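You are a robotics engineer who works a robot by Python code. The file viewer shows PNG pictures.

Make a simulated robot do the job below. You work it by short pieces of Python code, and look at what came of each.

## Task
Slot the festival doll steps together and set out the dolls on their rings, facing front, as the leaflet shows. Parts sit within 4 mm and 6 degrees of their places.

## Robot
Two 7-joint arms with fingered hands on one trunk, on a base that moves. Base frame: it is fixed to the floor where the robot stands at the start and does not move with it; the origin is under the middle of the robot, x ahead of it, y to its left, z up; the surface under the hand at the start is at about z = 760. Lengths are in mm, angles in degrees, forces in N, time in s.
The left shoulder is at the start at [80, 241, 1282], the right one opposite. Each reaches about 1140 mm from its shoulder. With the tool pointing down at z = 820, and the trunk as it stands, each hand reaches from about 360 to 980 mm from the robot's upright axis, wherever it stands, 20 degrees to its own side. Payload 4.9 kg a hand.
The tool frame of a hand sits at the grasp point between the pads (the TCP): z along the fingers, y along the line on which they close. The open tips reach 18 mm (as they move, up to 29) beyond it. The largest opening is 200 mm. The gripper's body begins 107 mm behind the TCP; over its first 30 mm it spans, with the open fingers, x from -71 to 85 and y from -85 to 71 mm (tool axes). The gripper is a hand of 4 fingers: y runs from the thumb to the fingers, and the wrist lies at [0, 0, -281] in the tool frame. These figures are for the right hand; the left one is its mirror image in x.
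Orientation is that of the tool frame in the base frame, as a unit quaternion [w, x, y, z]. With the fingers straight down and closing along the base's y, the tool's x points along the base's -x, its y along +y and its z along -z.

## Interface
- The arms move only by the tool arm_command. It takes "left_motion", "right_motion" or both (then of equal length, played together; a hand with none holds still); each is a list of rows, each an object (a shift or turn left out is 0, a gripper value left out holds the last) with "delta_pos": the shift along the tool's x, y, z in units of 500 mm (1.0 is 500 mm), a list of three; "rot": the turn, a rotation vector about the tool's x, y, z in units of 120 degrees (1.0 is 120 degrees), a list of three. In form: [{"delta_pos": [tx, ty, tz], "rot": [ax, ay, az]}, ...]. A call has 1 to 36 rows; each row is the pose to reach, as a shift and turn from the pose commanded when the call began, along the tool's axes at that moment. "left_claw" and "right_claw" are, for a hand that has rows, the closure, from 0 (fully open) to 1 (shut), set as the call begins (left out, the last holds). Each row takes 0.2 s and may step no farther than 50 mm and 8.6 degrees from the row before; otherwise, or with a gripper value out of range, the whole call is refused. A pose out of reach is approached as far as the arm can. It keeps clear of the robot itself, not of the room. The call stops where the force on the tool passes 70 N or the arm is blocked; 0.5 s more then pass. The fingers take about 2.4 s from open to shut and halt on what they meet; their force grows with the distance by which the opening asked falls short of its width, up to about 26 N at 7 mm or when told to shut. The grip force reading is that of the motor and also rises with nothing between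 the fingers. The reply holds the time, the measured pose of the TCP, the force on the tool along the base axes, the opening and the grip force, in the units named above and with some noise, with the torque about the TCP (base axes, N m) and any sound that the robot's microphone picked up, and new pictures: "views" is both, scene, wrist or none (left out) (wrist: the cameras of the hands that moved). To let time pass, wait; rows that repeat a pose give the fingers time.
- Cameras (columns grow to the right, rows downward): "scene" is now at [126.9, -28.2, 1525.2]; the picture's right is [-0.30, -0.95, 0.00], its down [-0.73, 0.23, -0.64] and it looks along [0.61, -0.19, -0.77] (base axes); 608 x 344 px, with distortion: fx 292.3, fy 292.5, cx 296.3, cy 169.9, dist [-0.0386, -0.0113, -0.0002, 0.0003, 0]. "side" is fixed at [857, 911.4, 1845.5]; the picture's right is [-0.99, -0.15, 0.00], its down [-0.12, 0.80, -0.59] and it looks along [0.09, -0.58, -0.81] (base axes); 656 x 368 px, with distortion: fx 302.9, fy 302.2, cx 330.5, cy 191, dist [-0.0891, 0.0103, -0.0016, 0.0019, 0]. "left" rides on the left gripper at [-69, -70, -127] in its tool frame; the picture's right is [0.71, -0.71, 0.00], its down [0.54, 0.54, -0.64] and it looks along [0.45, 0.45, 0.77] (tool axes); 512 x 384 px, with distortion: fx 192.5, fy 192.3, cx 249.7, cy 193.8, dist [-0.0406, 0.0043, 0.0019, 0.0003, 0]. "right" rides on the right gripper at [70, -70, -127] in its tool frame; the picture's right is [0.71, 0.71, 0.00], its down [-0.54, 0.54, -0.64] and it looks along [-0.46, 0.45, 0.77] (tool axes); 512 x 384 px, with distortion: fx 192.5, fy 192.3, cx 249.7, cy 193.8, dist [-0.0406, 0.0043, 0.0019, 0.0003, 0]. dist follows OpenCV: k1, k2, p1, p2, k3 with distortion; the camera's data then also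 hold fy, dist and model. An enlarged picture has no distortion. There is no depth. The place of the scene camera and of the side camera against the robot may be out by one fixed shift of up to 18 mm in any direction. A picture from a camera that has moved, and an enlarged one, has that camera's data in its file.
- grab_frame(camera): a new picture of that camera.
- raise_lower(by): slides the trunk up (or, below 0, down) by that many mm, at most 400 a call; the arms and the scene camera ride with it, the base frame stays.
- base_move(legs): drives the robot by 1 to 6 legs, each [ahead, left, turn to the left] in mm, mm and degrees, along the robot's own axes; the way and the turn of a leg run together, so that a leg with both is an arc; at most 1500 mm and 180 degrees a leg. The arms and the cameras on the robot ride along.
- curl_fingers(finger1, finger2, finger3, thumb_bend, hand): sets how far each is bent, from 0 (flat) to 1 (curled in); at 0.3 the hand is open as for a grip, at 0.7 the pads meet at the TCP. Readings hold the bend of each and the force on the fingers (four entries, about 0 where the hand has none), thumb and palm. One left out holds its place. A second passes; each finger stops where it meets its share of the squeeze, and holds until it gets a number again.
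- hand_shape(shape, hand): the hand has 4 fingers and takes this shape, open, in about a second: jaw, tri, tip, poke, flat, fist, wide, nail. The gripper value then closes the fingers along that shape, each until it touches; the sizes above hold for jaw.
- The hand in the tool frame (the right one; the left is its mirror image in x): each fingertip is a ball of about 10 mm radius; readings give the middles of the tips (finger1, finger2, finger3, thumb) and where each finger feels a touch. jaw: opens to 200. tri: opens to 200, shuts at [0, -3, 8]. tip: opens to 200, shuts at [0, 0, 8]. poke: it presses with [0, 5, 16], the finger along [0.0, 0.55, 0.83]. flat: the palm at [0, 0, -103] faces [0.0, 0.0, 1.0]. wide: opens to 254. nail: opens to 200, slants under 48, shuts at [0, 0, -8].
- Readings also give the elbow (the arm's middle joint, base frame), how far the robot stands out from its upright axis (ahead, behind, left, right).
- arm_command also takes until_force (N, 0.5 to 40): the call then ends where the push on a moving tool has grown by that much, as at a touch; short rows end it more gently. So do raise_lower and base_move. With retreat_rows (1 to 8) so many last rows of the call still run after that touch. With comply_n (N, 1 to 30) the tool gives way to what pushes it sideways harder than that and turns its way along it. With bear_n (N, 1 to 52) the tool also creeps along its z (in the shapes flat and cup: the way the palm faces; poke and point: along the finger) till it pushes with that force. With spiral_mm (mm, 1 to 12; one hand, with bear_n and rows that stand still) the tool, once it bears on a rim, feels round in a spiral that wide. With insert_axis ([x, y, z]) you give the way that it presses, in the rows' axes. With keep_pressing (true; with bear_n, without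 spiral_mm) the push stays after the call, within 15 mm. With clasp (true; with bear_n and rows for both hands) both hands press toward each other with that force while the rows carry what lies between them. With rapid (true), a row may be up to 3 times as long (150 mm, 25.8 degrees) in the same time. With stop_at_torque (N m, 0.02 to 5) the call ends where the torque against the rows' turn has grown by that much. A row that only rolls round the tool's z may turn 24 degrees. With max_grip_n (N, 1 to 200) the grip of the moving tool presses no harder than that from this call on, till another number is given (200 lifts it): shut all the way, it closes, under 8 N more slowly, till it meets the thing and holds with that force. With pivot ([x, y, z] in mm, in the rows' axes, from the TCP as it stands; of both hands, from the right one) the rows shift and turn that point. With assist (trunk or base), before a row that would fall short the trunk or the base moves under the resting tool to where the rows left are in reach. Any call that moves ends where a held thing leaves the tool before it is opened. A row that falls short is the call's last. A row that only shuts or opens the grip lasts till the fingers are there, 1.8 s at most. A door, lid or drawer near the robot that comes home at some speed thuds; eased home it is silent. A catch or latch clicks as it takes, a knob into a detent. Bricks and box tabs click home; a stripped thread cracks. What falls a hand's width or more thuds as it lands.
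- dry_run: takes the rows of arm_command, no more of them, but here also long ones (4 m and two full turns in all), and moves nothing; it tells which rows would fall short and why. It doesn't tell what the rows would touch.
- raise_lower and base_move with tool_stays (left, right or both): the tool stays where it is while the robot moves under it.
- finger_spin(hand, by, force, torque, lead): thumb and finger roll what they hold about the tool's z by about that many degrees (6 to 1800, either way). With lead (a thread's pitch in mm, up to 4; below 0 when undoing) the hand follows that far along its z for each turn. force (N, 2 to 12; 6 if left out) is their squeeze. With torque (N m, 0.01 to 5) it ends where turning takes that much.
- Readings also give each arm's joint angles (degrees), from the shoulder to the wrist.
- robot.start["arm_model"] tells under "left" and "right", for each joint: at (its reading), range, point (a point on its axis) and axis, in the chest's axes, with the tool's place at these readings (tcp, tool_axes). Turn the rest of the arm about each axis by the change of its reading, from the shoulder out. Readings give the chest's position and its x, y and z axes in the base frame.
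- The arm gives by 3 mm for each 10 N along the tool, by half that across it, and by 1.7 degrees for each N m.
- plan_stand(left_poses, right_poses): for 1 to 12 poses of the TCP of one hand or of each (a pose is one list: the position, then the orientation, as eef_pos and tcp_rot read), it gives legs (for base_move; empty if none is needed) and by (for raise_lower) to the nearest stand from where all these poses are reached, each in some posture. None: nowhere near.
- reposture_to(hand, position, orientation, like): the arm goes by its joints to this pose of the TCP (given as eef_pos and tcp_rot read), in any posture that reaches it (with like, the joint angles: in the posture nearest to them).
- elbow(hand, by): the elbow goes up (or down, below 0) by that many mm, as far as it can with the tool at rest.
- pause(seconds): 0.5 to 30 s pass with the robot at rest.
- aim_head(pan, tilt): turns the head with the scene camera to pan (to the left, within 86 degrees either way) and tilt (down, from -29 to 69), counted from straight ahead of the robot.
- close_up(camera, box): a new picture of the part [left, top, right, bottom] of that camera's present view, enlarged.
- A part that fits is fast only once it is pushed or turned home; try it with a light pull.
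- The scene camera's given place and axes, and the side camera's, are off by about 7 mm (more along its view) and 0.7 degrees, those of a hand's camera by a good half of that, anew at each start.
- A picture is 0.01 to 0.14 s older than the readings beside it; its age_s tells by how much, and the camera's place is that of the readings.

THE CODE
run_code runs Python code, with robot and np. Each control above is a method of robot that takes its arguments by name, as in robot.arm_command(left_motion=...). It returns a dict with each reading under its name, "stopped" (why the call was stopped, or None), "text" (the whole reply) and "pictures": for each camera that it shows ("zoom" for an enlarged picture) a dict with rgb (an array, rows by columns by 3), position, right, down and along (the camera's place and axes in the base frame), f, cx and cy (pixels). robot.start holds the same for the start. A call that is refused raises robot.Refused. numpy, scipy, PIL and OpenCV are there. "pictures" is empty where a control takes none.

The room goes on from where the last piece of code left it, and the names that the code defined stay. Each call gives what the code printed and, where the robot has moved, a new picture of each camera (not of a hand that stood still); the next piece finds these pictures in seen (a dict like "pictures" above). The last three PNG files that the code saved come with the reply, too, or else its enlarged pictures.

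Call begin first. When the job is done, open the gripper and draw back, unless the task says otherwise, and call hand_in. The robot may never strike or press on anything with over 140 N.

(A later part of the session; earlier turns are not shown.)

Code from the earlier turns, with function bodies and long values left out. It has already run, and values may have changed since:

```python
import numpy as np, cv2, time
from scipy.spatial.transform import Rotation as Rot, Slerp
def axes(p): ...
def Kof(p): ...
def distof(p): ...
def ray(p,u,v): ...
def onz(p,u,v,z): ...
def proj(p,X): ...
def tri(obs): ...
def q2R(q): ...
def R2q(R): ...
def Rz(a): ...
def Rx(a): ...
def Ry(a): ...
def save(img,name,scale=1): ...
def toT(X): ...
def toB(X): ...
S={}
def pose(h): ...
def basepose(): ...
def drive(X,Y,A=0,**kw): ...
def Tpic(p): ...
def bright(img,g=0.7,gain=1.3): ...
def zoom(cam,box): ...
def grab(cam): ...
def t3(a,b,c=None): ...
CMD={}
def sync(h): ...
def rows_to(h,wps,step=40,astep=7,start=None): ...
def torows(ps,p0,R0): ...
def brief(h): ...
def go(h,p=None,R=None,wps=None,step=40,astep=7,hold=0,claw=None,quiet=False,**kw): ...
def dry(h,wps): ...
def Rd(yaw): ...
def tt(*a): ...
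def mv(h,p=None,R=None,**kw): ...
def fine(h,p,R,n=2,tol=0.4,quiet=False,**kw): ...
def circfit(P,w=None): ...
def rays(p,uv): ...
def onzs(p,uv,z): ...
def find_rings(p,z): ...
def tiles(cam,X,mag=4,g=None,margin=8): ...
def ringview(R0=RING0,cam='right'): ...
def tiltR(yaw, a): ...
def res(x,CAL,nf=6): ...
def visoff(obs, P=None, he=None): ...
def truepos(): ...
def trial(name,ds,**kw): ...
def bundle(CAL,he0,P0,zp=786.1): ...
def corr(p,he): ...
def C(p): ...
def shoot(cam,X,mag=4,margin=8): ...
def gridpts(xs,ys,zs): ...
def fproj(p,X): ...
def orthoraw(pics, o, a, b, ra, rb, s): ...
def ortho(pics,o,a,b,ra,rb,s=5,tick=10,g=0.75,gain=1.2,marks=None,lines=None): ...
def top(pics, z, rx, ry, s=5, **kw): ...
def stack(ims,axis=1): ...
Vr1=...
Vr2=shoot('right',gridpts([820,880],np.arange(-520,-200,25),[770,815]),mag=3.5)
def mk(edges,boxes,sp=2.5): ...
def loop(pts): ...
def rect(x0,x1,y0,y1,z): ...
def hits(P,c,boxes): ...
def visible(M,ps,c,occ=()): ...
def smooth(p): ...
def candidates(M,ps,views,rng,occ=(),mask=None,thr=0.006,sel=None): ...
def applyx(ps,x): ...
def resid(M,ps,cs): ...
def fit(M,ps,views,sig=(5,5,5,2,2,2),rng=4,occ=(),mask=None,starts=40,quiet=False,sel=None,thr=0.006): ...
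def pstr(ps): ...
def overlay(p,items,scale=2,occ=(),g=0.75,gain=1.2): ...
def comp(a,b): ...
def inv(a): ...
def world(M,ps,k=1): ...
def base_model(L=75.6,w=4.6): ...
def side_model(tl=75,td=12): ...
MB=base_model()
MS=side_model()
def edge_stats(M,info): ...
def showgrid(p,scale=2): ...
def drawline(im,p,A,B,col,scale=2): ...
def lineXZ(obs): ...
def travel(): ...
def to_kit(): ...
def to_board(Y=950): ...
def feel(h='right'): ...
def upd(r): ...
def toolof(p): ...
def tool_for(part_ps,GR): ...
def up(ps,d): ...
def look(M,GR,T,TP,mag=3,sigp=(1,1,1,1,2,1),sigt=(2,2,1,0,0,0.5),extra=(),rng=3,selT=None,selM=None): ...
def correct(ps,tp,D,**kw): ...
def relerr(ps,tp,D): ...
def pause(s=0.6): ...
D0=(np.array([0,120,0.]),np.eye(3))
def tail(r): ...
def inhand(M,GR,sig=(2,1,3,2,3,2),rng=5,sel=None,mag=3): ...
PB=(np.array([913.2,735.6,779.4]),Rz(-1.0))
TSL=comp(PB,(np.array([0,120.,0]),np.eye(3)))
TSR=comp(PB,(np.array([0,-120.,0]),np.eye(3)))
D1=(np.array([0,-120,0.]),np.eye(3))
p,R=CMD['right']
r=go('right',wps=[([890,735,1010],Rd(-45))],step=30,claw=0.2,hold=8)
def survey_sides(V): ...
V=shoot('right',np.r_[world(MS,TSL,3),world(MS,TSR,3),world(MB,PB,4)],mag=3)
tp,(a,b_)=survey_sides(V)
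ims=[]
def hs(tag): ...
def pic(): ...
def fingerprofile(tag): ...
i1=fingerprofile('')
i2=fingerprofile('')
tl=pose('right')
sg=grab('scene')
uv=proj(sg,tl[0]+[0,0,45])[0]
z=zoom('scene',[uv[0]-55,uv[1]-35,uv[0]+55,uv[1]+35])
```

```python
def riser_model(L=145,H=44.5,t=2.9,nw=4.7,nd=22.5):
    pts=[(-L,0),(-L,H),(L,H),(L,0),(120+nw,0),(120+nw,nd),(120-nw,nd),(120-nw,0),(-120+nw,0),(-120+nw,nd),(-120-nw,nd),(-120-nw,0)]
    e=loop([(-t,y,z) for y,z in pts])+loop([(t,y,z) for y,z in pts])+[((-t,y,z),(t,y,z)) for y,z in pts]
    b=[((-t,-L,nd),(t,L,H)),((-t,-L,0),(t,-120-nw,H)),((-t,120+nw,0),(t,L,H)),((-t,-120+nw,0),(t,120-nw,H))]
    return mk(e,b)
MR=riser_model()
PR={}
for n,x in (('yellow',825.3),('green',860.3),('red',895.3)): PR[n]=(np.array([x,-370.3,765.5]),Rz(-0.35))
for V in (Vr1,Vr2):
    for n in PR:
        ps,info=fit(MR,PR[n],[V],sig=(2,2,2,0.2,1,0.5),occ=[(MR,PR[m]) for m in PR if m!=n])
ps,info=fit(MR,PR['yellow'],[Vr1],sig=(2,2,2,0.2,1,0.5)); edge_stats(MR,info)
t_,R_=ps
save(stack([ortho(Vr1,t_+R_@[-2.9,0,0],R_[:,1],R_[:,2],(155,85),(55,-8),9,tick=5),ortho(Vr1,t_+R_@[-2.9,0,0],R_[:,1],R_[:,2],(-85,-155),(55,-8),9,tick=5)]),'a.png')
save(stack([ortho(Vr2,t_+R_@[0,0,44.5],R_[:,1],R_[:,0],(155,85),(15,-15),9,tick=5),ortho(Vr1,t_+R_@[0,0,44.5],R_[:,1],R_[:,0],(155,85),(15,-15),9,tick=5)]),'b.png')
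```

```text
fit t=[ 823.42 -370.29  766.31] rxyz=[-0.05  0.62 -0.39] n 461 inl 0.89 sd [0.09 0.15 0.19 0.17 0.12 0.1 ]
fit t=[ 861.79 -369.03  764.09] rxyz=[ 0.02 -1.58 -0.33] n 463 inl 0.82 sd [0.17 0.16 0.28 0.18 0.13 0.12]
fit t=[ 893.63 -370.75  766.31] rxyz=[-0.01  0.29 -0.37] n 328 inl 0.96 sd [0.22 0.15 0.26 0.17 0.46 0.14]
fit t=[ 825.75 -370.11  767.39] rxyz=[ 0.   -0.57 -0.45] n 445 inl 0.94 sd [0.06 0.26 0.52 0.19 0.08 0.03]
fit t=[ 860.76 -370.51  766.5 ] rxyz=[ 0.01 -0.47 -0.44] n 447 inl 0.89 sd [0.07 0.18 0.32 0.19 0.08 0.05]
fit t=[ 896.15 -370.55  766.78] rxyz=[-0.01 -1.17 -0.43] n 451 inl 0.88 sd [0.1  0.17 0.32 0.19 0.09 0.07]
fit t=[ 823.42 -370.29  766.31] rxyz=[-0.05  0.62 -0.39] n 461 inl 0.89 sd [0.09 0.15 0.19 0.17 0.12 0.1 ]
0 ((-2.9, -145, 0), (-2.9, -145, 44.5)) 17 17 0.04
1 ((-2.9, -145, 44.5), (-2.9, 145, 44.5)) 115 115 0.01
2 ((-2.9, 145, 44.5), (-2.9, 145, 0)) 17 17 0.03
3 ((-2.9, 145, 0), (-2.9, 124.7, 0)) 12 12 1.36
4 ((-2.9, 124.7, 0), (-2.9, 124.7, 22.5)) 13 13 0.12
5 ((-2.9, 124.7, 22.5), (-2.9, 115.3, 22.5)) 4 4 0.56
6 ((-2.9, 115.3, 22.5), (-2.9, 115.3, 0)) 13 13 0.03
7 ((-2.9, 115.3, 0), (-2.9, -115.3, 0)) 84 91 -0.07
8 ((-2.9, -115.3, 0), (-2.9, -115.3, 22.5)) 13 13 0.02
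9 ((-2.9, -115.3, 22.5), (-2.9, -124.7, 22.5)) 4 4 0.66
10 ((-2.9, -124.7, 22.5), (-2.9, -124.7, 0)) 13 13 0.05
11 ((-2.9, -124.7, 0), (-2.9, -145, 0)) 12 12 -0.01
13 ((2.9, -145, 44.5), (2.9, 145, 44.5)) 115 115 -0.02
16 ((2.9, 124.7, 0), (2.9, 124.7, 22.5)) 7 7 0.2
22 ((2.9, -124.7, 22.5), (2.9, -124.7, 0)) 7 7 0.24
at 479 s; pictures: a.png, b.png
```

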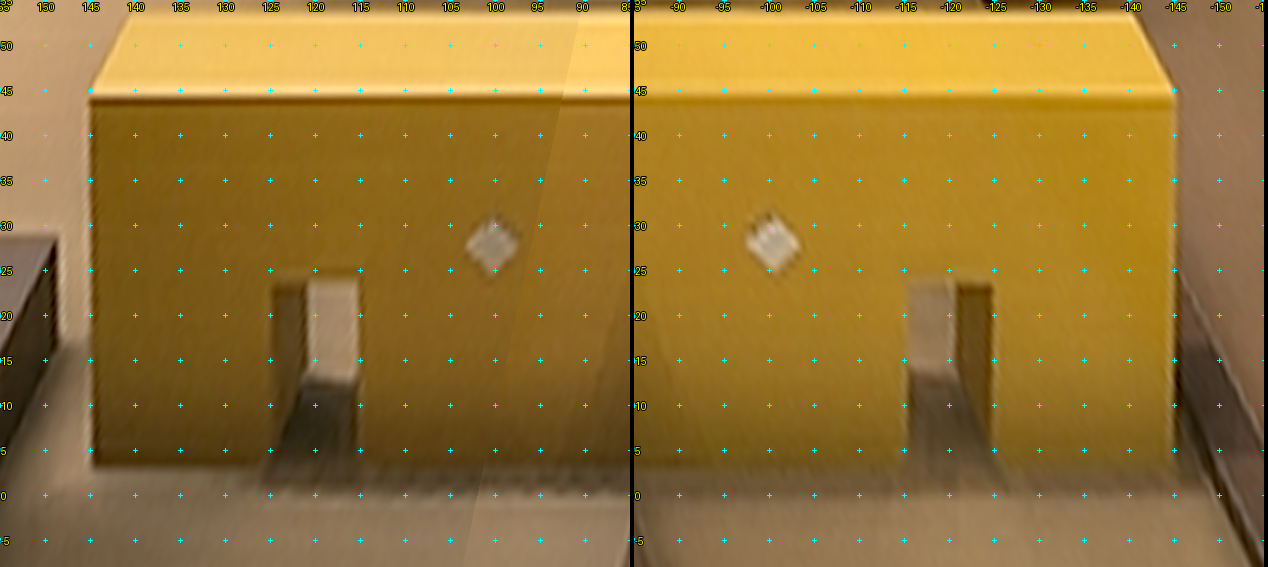

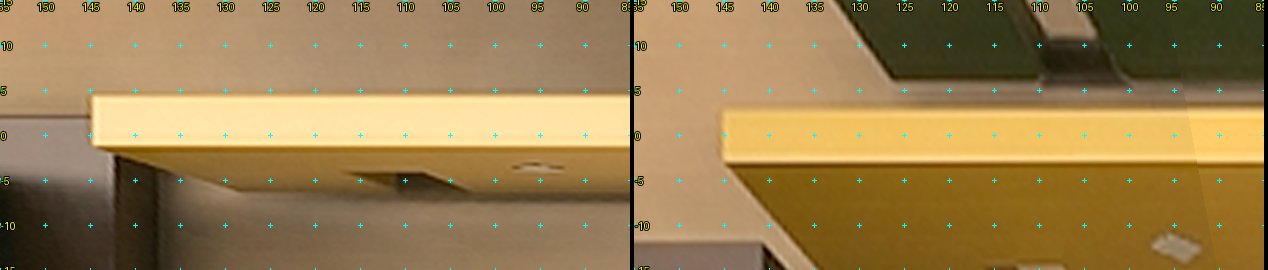

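```python
def riser_model(L=145,H=41.3,t=3.0,nw=4.7,nd=20.8):
    pts=[(-L,-H),(-L,0),(L,0),(L,-H),(120+nw,-H),(120+nw,-nd),(120-nw,-nd),(120-nw,-H),(-120+nw,-H),(-120+nw,-nd),(-120-nw,-nd),(-120-nw,-H)]
    e=loop([(-t,y,z) for y,z in pts])+loop([(t,y,z) for y,z in pts])+[((-t,y,z),(t,y,z)) for y,z in pts]
    b=[((-t,-L,-nd),(t,L,0)),((-t,-L,-H),(t,-120-nw,0)),((-t,120+nw,-H),(t,L,0)),((-t,-120+nw,-H),(t,120-nw,0))]
    return mk(e,b)
MR=riser_model()
for n,x,y in (('yellow',824.8,-370.2),('green',860,-370.4),('red',895,-370.6)): PR[n]=(np.array([x,y,811.3]),Rz(-0.42))
travel(); to_kit()
fine('right',[850,-370,1000],Rd(-45.42),n=0,step=30)
fine('right',[860,-370.4,860],Rd(-45.42),n=1,step=20)
def look_riser(n,others):
    g=C(grab('right')); tl=toolof(g)
    V=shoot('right',world(MR,PR[n],3),mag=3)
    ps,info=fit(MR,PR[n],[V],sig=(1.5,1.5,1,0.1,0.7,0.3),occ=[(MR,PR[m]) for m in others],rng=2.5)
    rel=comp(inv(ps),tl); print('tool in riser frame',rel[0],np.degrees(Rot.from_matrix(rel[1]@Rd(-45).T).as_rotvec()))
    return V,ps,tl
V,ps,tl=look_riser('green',['yellow','red'])
save(overlay(V[0],[(MR,ps),(MR,PR['yellow']),(MR,PR['red'])],2),'a.png'); print(toT(S['right_elbow']))
```

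```text
r p=[ 769.84  580.62 1131.2 ] zyx=[-0.39 -0.34  0.06] F=[-0.62  0.52  0.1 ] M=[-0.01  0.02  0.03] w=25.7 g=0.2
base [112.05 397.07  -1.2 ] None
base [97.62 44.05  0.  ] None
r p=[ 851.88 -370.16 1001.  ] zyx=[-45.35   0.27  -0.17] F=[ 0.32 -0.31 -0.2 ] M=[ 0.   -0.03 -0.03] w=25.7 g=0.1
r p=[ 859.8  -369.41  858.7 ] zyx=[-45.25  -0.14   0.09] F=[ 0.01 -0.32 -0.6 ] M=[ 0.01 -0.02  0.  ] w=25.7 g=0.0
fit t=[ 860.05 -369.76  810.4 ] rxyz=[ 0.01  0.44 -0.45] n 449 inl 0.62 sd [0.1  0.22 0.17 0.09 0.14 0.06]
tool in riser frame [-1.39  0.78 48.28] [ 0.18 -0.49  0.21]
[ 469.92 -488.22 1247.2 ]
at 496 s; pictures: scene, right, left, side, a.png
```

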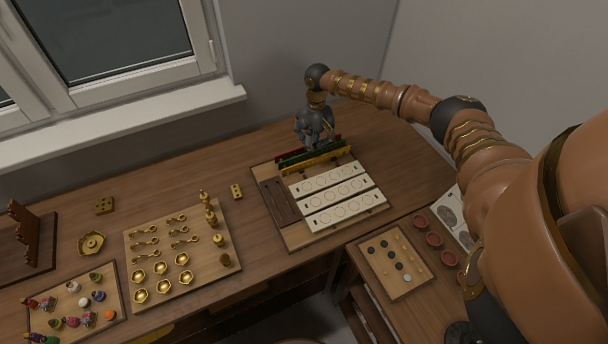

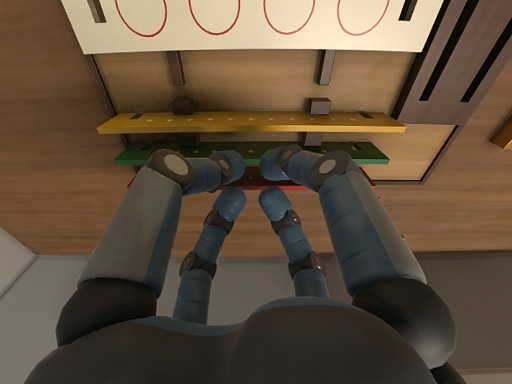

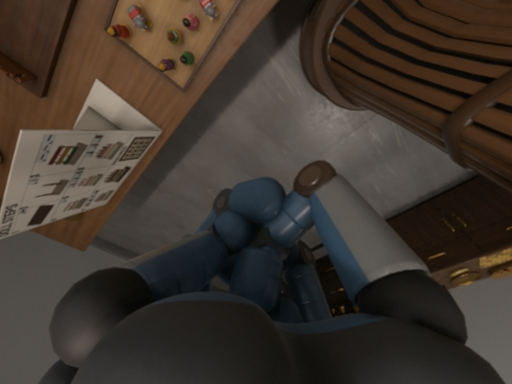

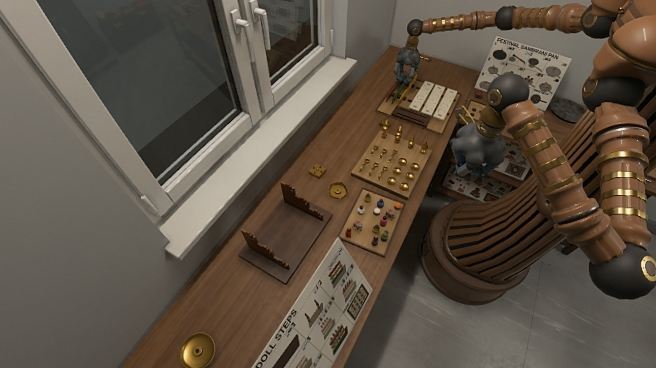

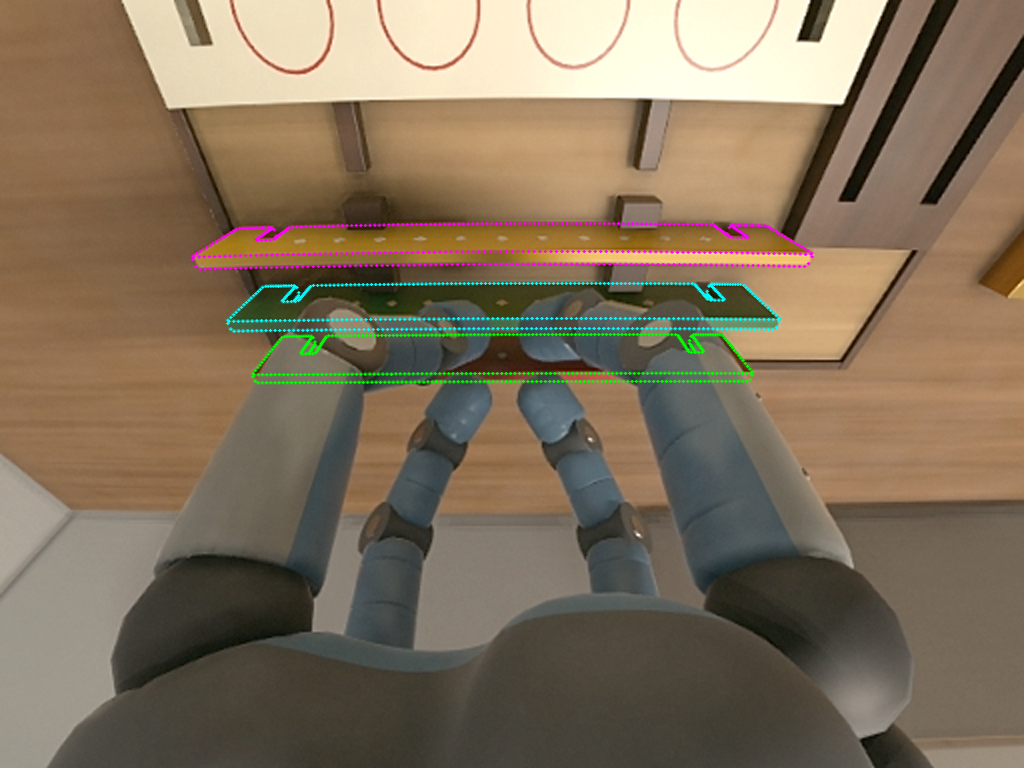

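```python
def look_riser(n,others):
    g=C(grab('right')); tl=toolof(g)
    V=shoot('right',world(MR,PR[n],3),mag=3)
    ps,info=fit(MR,PR[n],[V],sig=(1.5,1.5,1,0.1,0.1,0.3),occ=[(MR,PR[m]) for m in others],rng=2.5)
    rel=comp(inv(ps),tl); print('tool in riser frame',rel[0],np.degrees(Rot.from_matrix(rel[1]@Rd(-45).T).as_rotvec()))
    return V,ps,rel
go('right',CMD['right'][0]+[1.0,-0.8,-24],step=4,claw=0.875,hold=1)
V,ps,rel=look_riser('green',['yellow','red'])
p,R=CMD['right']; d=-rel[0]
r=go('right',wps=[(p+[d[0],d[1],-2],R),(p+[d[0],d[1],d[2]-0.5],R)],step=1,until_force=2.5); tail(r); pause(); feel()
V,ps,rel=look_riser('green',['yellow','red'])
save(stack([overlay(t,[(MR,ps)],1.25) for t in V[1:4]]),'a.png')
```

```text
r p=[ 859.7  -369.13  834.6 ] zyx=[-45.25  -0.14   0.09] F=[ 0.16 -0.15 -0.5 ] M=[-0.01 -0.   -0.01] w=25.7 g=0.0
fit t=[ 859.91 -370.25  810.05] rxyz=[-0.    0.05 -0.49] n 451 inl 0.58 sd [0.09 0.24 0.15 0.09 0.09 0.06]
tool in riser frame [-0.73  0.4  24.41] [ 0.09 -0.09  0.2 ]
r p=[ 860.36 -369.2   811.8 ] zyx=[-45.25  -0.14   0.09] F=[-0.01  0.32  2.  ] M=[ 0.03 -0.01 -0.01] w=25.7 g=0.0
r p=[ 860.21 -369.37  811.8 ] zyx=[-45.25  -0.14   0.09] F=[-0.45  0.37  1.2 ] M=[-0.02 -0.04  0.01] w=25.1 g=0.0 tips [[22.3, 0.1, 7.7], [-0.1, 21.9, 8.5], [-22.1, 0.1, 9.0], [0.2, -22.0, 7.7]] ff [0.4, 0.4, 0.8, 0.1, 0.0, 0.0] touch [[45.5, -2.8, -0.5], [-2.7, 46.4, 0.0], [-47.1, 3.9, 0.6], None]
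fit t=[ 859.58 -369.4   810.59] rxyz=[ 0.01  0.03 -0.49] n 453 inl 0.60 sd [0.09 0.28 0.13 0.09 0.09 0.07]
tool in riser frame [ 0.19 -0.04  0.57] [ 0.11 -0.13  0.23]
at 504 s; pictures: scene, right, side, a.png
```

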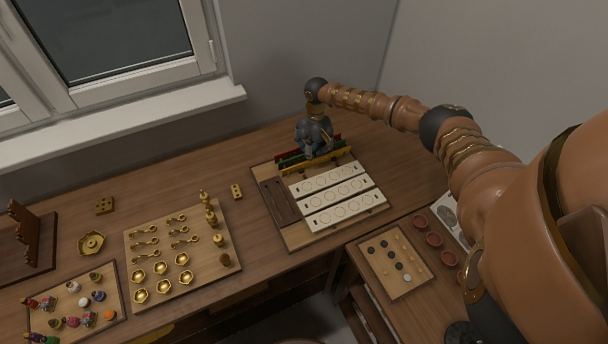

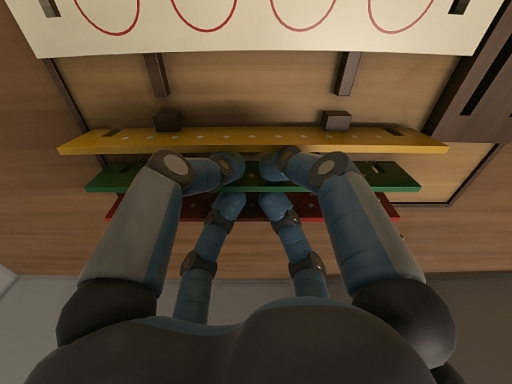

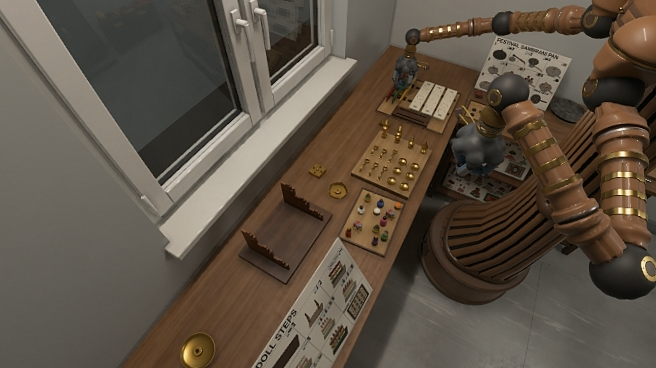

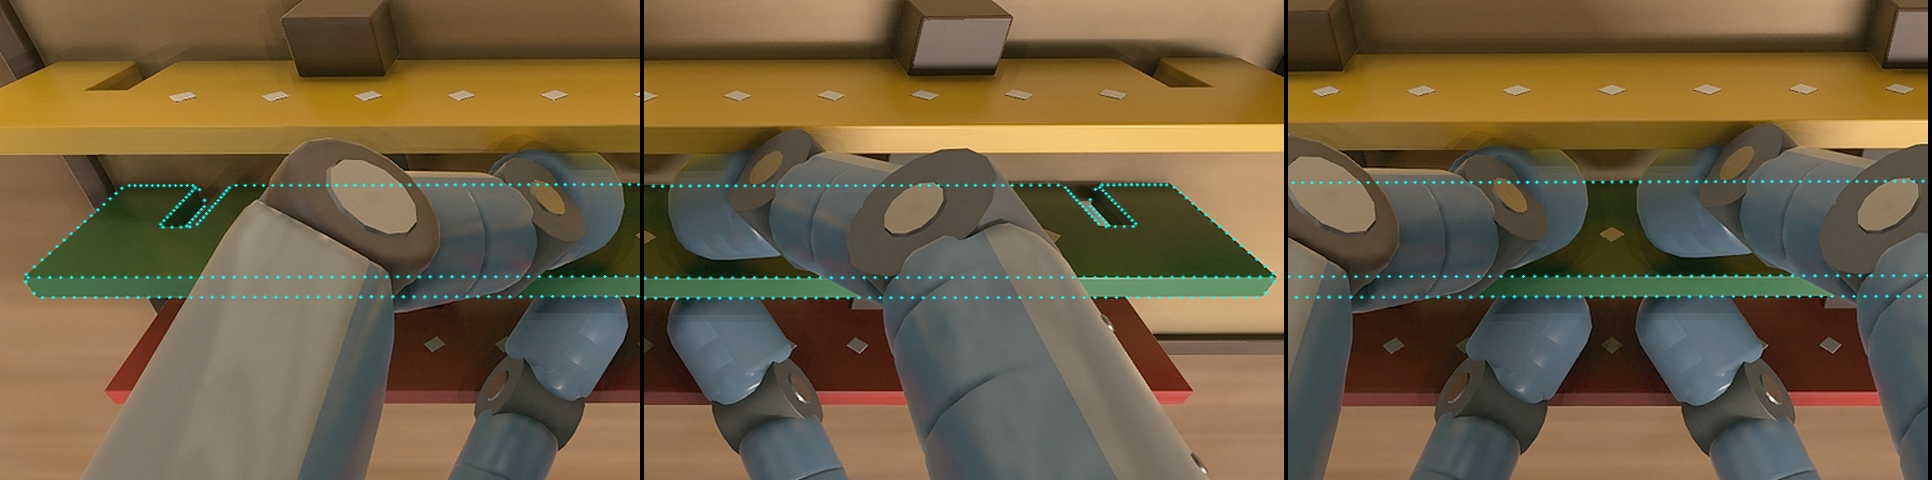

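```python
r=go('right',claw=1.0,hold=4,max_grip_n=14); pause(); feel()
r=go('right',CMD['right'][0]+[0,0,8],step=1,until_force=5); tail(r); pause(); feel()
GR=comp(inv((np.zeros(3),Rd(-45))),(np.array([0,0,0.]),np.eye(3)))
V,ps,GR=inhand(MR,GR,sig=(1.5,1.5,3,1,3,1),rng=4)
save(overlay(V[0],[(MR,ps)],2),'a.png')
```

```text
r p=[ 860.74 -370.24  810.5 ] zyx=[-45.35  -0.14   0.09] F=[ 0.13 -0.06 -0.9 ] M=[ 0.03  0.01 -0.05] w=11.6 g=13.8
r p=[ 860.83 -370.2   810.5 ] zyx=[-45.35  -0.14   0.09] F=[-0.53 -0.3  -0.8 ] M=[-0.02 -0.02 -0.05] w=11.8 g=13.8 tips [[12.0, -1.7, 6.2], [-1.9, 12.1, 7.7], [-13.1, 2.5, 7.7], [0.1, -13.1, 7.1]] ff [11.6, 13.2, 15.2, 0.1, 14.3, 0.0] touch [[7.1, 2.5, 6.9], [1.4, 8.2, 6.4], [-8.0, -1.0, 6.7], [-3.5, -7.9, 7.3]]
r p=[ 860.25 -369.78  818.5 ] zyx=[-45.25  -0.14   0.09] F=[ 0.01 -0.32 -0.2 ] M=[ 0.01  0.01 -0.02] w=10.7 g=13.6
r p=[ 860.34 -369.74  818.5 ] zyx=[-45.25  -0.14   0.09] F=[ 0.37  0.45 -1.  ] M=[ 0.03 -0.01 -0.02] w=10.7 g=13.8 tips [[13.2, -1.0, 6.1], [0.2, 12.6, 7.5], [-13.1, 0.9, 6.9], [0.1, -13.1, 7.1]] ff [13.3, 14.4, 17.9, 0.0, 17.3, 0.0] touch [[8.2, 3.2, 6.8], [2.1, 8.0, 7.5], [-8.4, -2.0, 7.1], [-3.8, -8.9, 8.1]]
fit t=[ 860.52 -369.18  818.45] rxyz=[ 0.59  1.05 -0.08] n 453 inl 0.67 sd [0.12 0.49 0.15 0.18 0.18 0.13]
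in hand t=[-0.5   1.22  1.12] rxyz=[-0.05  1.16 45.17]
at 509 s; pictures: scene, right, side, a.png
```

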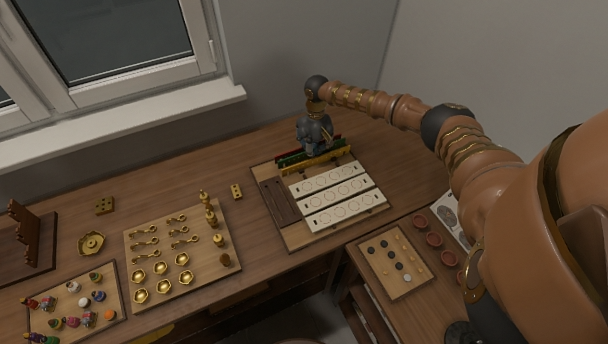

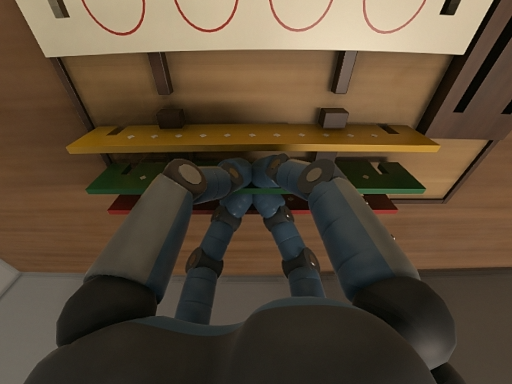

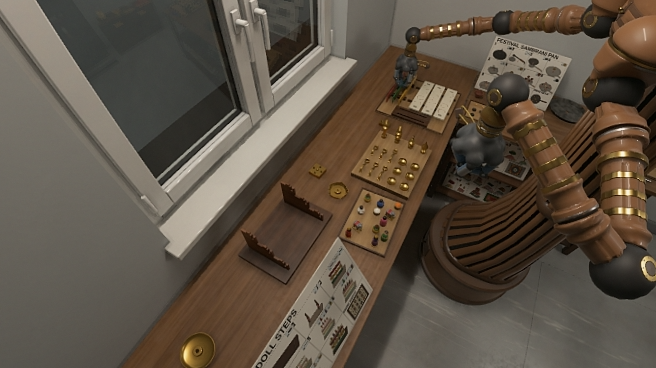

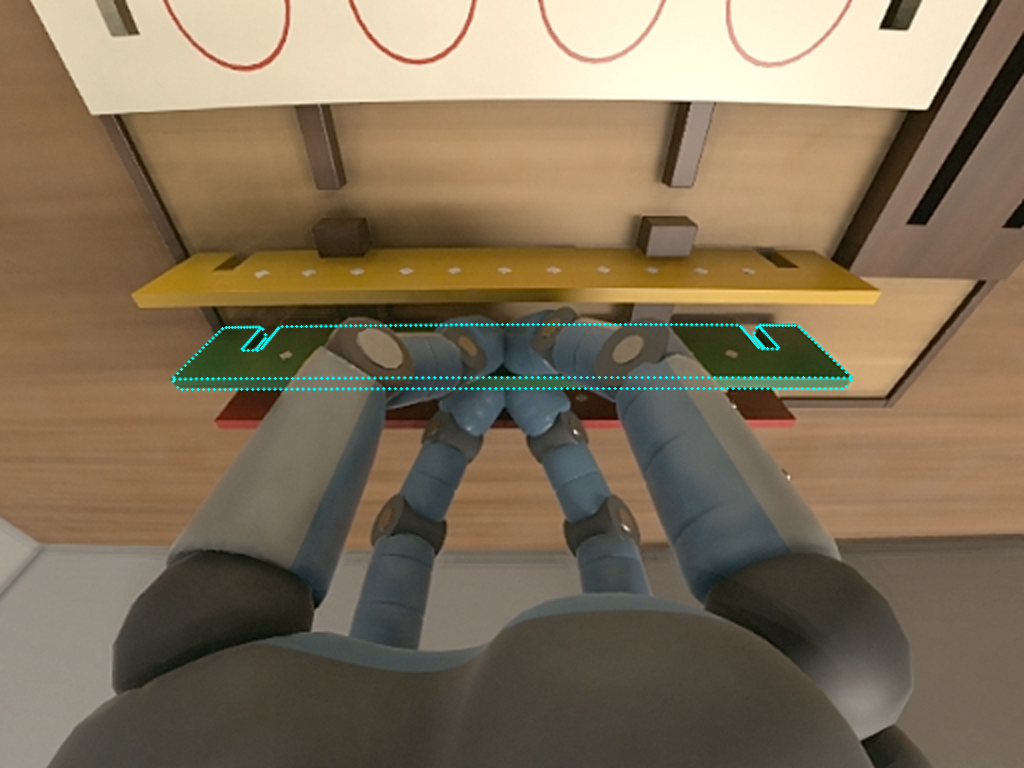

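```python
def inhand(M,GR,sig=(2,1,3,2,3,2),rng=5,sel=None,mag=3,ref=0):
    g=C(grab('right')); tl=toolof(g); ps=comp(tl,GR); V=shoot('right',world(M,ps,3),mag=mag)
    ps,info=fit(M,ps,[V],sig=sig,rng=rng,sel=sel); G=comp(inv(tl),ps); print('in hand',pstr(comp((np.zeros(3),Rd(ref)),G)))
    return V,ps,G
r=go('right',CMD['right'][0]+[0,0,45],step=3,until_force=5); tail(r)
r=go('right',CMD['right'][0]+[-40,0,120],step=12); pause(1); feel()
V,ps,GR=inhand(MR,GR,sig=(1.5,1.5,3,1,3,1),rng=4,ref=-45)
pause(3); feel()
V,ps,GR=inhand(MR,GR,sig=(1.5,1.5,3,1,3,1),rng=4,ref=-45)
save(stack([overlay(t,[(MR,ps)],1.25) for t in V[1:4]]),'a.png')
```

```text
r p=[ 860.87 -369.44  863.3 ] zyx=[-45.25  -0.14   0.09] F=[-0.69 -0.15  0.  ] M=[-0.05 -0.01  0.01] w=10.6 g=14.0
r p=[ 818.84 -370.91  983.1 ] zyx=[-45.25  -0.14   0.09] F=[ 0.27  0.42 -0.5 ] M=[ 0.02  0.01 -0.03] w=11.2 g=14.4
r p=[ 819.22 -371.09  982.8 ] zyx=[-45.25  -0.14   0.09] F=[-0.13  0.06 -0.2 ] M=[-0.    0.01 -0.02] w=11.2 g=14.3 tips [[13.2, -1.0, 6.1], [-0.1, 13.2, 7.3], [-12.9, 1.4, 7.1], [0.1, -13.1, 7.1]] ff [15.0, 16.3, 17.8, 0.0, 18.1, 0.0] touch [[7.7, 3.3, 6.3], [2.7, 8.0, 6.9], [-8.0, -1.8, 7.2], [-3.5, -7.2, 7.5]]
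fit t=[ 820.07 -369.57  982.74] rxyz=[0.2  1.2  1.17] n 453 inl 0.69 sd [0.12 0.43 0.14 0.17 0.17 0.12]
in hand t=[0.42 1.38 1.02] rxyz=[0.09 1.27 1.35]
r p=[ 819.22 -371.09  982.9 ] zyx=[-45.25  -0.14   0.09] F=[ 0.24  0.51 -1.2 ] M=[ 0.   -0.03  0.03] w=11.5 g=13.6 tips [[13.2, -1.0, 6.1], [-1.1, 13.3, 7.1], [-12.9, 1.4, 7.1], [0.1, -13.1, 7.1]] ff [15.3, 16.3, 17.9, 0.1, 17.8, 0.1] touch [[9.2, 3.7, 6.2], [3.1, 8.3, 7.6], [-8.5, -1.8, 6.8], [-3.9, -7.5, 6.5]]
fit t=[ 820.03 -369.57  982.88] rxyz=[0.05 1.36 1.15] n 453 inl 0.70 sd [0.11 0.43 0.13 0.17 0.16 0.12]
in hand t=[0.41 1.29 1.15] rxyz=[-0.05  1.44  1.34]
at 520 s; pictures: scene, right, side, a.png
```

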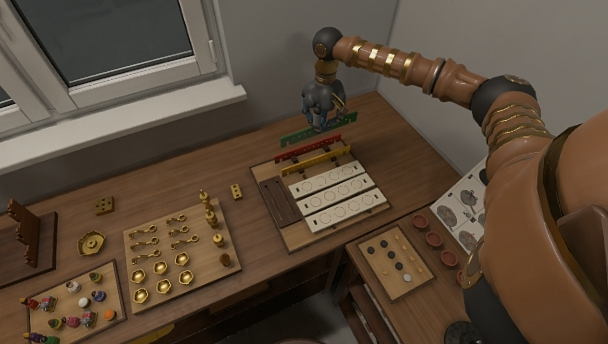

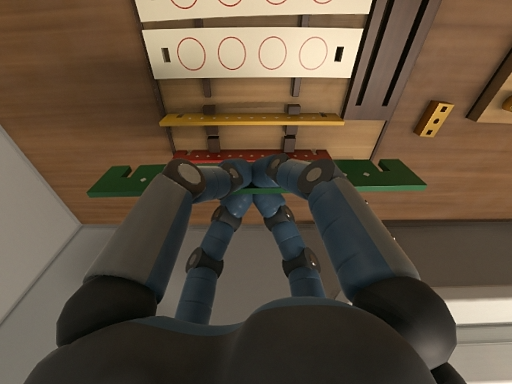

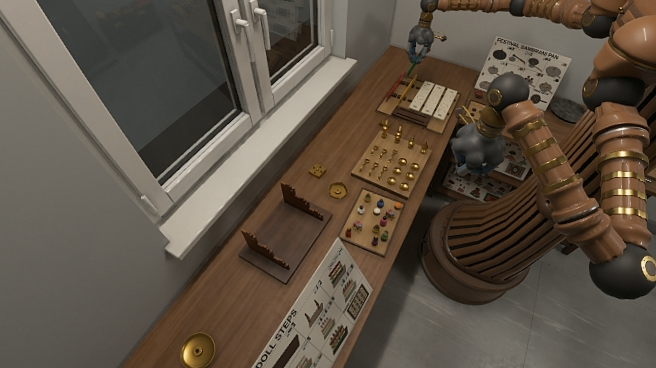

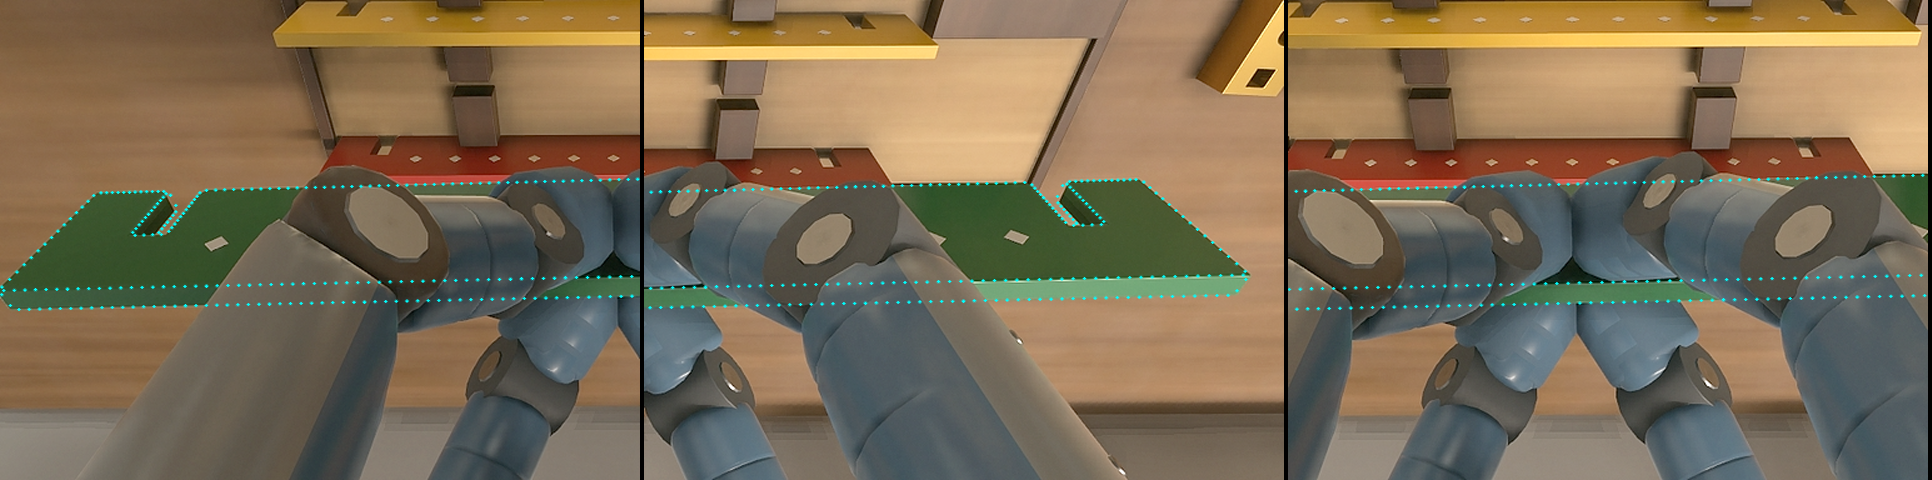

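```python
def merge(items,keep=None):
    P=[];T=[];I=[];B=[];E=[];k=0
    for j,(M,(t,R)) in enumerate(items):
        m=np.ones(len(M['P']),bool) if keep is None or keep[j] is None else keep[j]
        P.append(M['P'][m]@R.T+t);T.append(M['T'][m]@R.T);I.append(M['I'][m]+k);k+=len(M['edges']);E+=M['edges']
        for lo,hi in M['boxes']:
            c=np.array([[x,y,z] for x in(lo[0],hi[0]) for y in (lo[1],hi[1]) for z in (lo[2],hi[2])])@R.T+t; B.append((c.min(0),c.max(0)))
    return dict(P=np.vstack(P),T=np.vstack(T),I=np.concatenate(I),edges=E,boxes=B)
I3=np.eye(3); O=(np.zeros(3),I3)
MA0=merge([(MB,O),(MS,D0),(MS,D1)],[MB['I']<4,MS['P'][:,2]>1,MS['P'][:,2]>1])
MA=MA0
def DR(i,h=0): return (np.array([-81+62*i,0,45*(i+1)-1.2+h]),I3)
def travel(yaw=0):
    b=basepose(); p,R=pose('right')
    sync('right'); go('right',wps=[([p[0],p[1],max(p[2],1100)],R),([b[0]+620,b[1]-320,1130],Rd(yaw))],hold=1,step=30)
travel(-45); to_board(920)
V,ps,GR=inhand(MR,GR,sig=(1.5,1.5,3,1,3,1),rng=4,ref=-45)
pt,Rt=tool_for(comp(PB,DR(0,85)),GR); print(pt)
sync('right'); go('right',wps=[([835,680,1090],Rt),([pt[0],pt[1],1020],Rt),(pt,Rt)],step=20,hold=1)
V,ps,tp,GR,tl=look(MR,GR,MA,PB,sigp=(1,1,1,0.7,2,0.7)); print('err',*relerr(ps,tp,DR(0,85)))
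save(overlay(V[0],[(MR,ps),(MA,tp)],2),'a.png')
```

```text
r p=[ 718.2  -273.35 1129.1 ] zyx=[-45.25  -0.14   0.09] F=[ 0.93 -0.51 -1.  ] M=[ 0.02 -0.06  0.  ] w=11.4 g=14.0
base [130.17 443.78  -0.1 ] None
base [153.78 932.96  -0.1 ] None
fit t=[ 768.79  618.69 1130.28] rxyz=[0.06 1.61 0.82] n 453 inl 0.72 sd [0.12 0.44 0.14 0.17 0.15 0.12]
in hand t=[0.43 1.46 1.17] rxyz=[-0.1   1.56  1.34]
[831.76 735.58 907.02]
r p=[832.44 734.93 908.1 ] zyx=[-47.25  -1.53  -0.02] F=[ 0.12 -0.91 -0.7 ] M=[ 0.01  0.01 -0.01] w=11.6 g=13.8
fit t=[832.28 737.2  907.84] rxyz=[-0.11  0.05 -0.83] n 453 inl 0.70 sd [0.11 0.4  0.13 0.16 0.16 0.12]
fit t=[913.33 737.34 779.22] rxyz=[ 0.    0.   -0.92] n 1102 inl 0.45 sd [0.05 0.04 0.07 0.   0.   0.02]
err [-0.04 -1.44 -0.18] [-0.11  0.05  0.09]
at 534 s; pictures: scene, right, left, side, a.png
```

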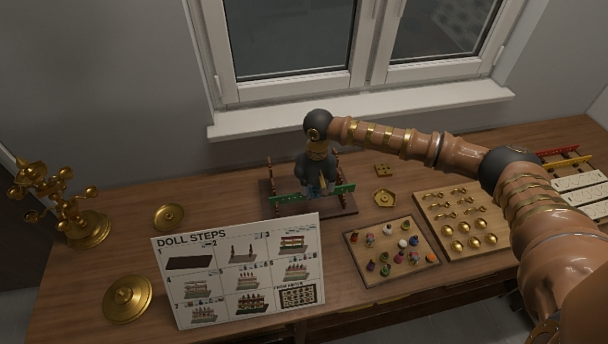

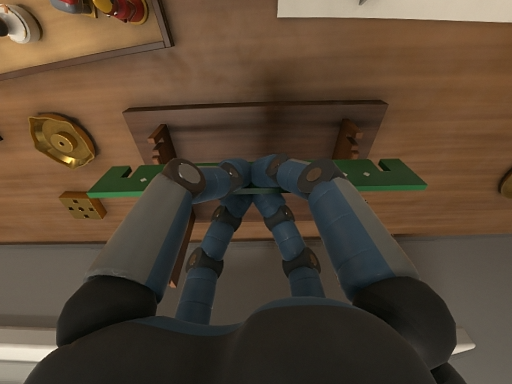

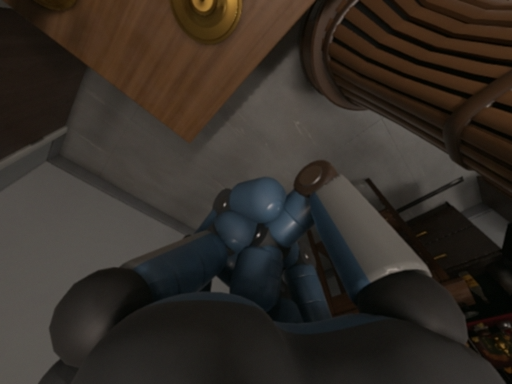

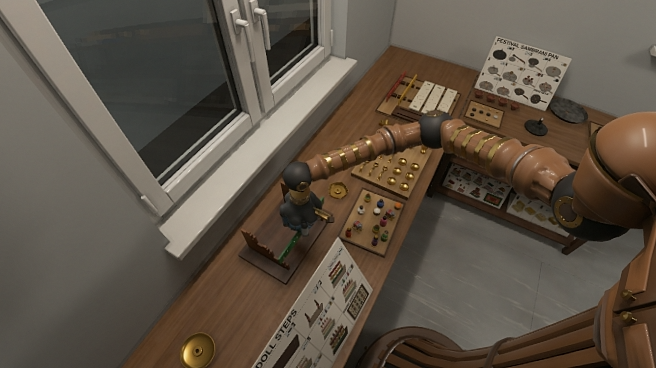

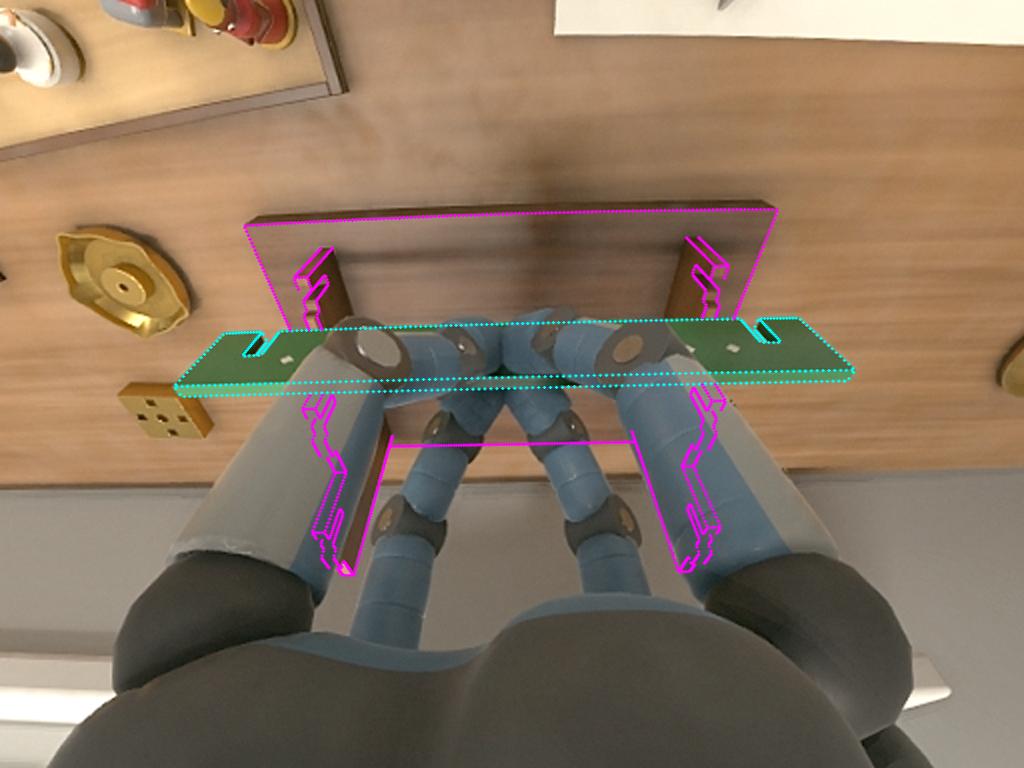

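```python
lib8=r'''
DIRS=np.array([[1,0,0],[0,1,0],[-1,0,0],[0,-1,0]],float)
def finger_joints(r,z=8):
    if r>105 and z<7 or r>125:
        root=np.array([58,-110.]);tip=np.array([r,z]); d=tip-root; L=np.linalg.norm(d); n=np.array([d[1],-d[0]])/L
        bul=np.sqrt(max(132**2-L**2,0))*0.3
        return [root,root+d*0.49+n*bul,root+d*0.79+n*bul*0.7,tip]
    pr=np.interp(r,[10,22,42,70,110],[54,63,78,93,103]); pz=np.interp(r,[10,22,42,70,110],[-45,-45,-48.5,-55,-63])
    dr=np.interp(r,[10,22,42,70,110],[28,37,54,77,110]); dz=np.interp(r,[10,22,42,70,110],[-14,-15.5,-16.5,-19,-20])
    return [np.array([58,-110.]),np.array([pr,pz]),np.array([dr,dz]),np.array([r,z])]
def hand_spheres(tips):
    P=[];Rr=[];F=[]
    for k,(d,t) in enumerate(zip(DIRS,tips)):
        J=finger_joints(float(np.dot(t,d)),t[2])
        for a,b,ra,rb in ((J[0],J[1],13,14),(J[1],J[2],13,13),(J[2],J[3],13,11)):
            for s in np.linspace(0,1,9):
                q=a+(b-a)*s; P.append(d*q[0]+[0,0,q[1]]); Rr.append(ra+(rb-ra)*s);F.append(k)
    return np.array(P),np.array(Rr),np.array(F)
def handmask(g,grow=1.5):
    tl=toolof(g); P,Rr,F=hand_spheres(S['right_fingertips']); m=np.zeros(g['rgb'].shape[:2],np.uint8)
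    sp=np.random.RandomState(1).randn(80,3); sp/=np.linalg.norm(sp,axis=1)[:,None]
    for p,r in zip(P,Rr):
        uv=fproj(g,(p+sp*(r+grow))@tl[1].T+tl[0]); uv=uv[uv[:,0]>-5000]
        if len(uv)>3: cv2.fillConvexPoly(m,cv2.convexHull(np.round(uv).astype(np.int32)),1)
    cv2.fillPoly(m,[np.array([[20,384],[50,320],[150,300],[230,315],[270,292],[380,290],[470,320],[500,384]],np.int32)],1)
    return {'right':m>0}
def look(M,GR,T,TP,mag=3,sigp=(1,1,1,1,2,1),sigt=(2,2,1,0.1,0.1,0.5),extra=(),rng=3,selT=None,selM=None,quiet=False):
    g=C(grab('right')); tl=toolof(g); ps=comp(tl,GR); mk_=handmask(g)
    X=np.r_[world(M,ps,2),world(T,TP,2)]; uv=np.round(fproj(g,X)).astype(int)
    ok=~mk_['right'][np.clip(uv[:,1],0,383),np.clip(uv[:,0],0,511)]
    X=X[ok]; X=X[::max(1,len(X)//150)]
    V=[g]+[C(t) for t in tiles('right',X,mag=mag,g=g)]
    ps,i1=fit(M,ps,[V],sig=sigp,rng=rng,occ=list(extra)+[(T,TP)],sel=selM,mask=mk_,quiet=quiet)
    tp,i2=fit(T,TP,[V],sig=sigt,rng=rng,occ=[(M,ps)]+list(extra),sel=selT,mask=mk_,quiet=quiet)
    return V,ps,tp,comp(inv(tl),ps),tl
'''
exec(lib8)
SP=(1,1,1,0.7,2,0.7)
for h in (58,48,48):
    correct(ps,tp,DR(0,h),step=4)
    V,ps,tp,GR,tl=look(MR,GR,MA,PB,sigp=SP); e,a=relerr(ps,tp,DR(0,h)); print('err',e,a)
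    if h==48 and np.abs(e[:2]).max()<0.9 and abs(a[0])<0.35 and abs(a[2])<0.35: break
im=V[0]['rgb'].copy(); m=handmask(V[0])['right']; im[m]=im[m]//2+np.array([60,0,0],np.uint8); save(im,'b.png',1.5)
save(stack([overlay(t,[(MR,ps),(MA,tp)],1.25) for t in V[1:4]]),'a.png')
```

```text
fit t=[831.82 739.12 882.69] rxyz=[-0.05  0.06 -0.91] n 221 inl 0.91 sd [0.12 0.41 0.14 0.16 0.19 0.12]
fit t=[913.9  736.51 779.86] rxyz=[ 0.01  0.02 -1.01] n 426 inl 0.83 sd [0.05 0.06 0.08 0.05 0.04 0.03]
err [-1.15  1.18  1.  ] [-0.06  0.04  0.1 ]
fit t=[832.57 737.13 871.77] rxyz=[ 0.19 -0.4  -0.88] n 221 inl 0.91 sd [0.12 0.42 0.14 0.16 0.2  0.12]
fit t=[913.3  735.56 779.59] rxyz=[-0.03 -0.   -1.  ] n 410 inl 0.85 sd [0.05 0.07 0.08 0.05 0.04 0.03]
err [0.26 0.11 0.38] [ 0.22 -0.39  0.12]
at 537 s; pictures: scene, right, side, b.png, a.png
```

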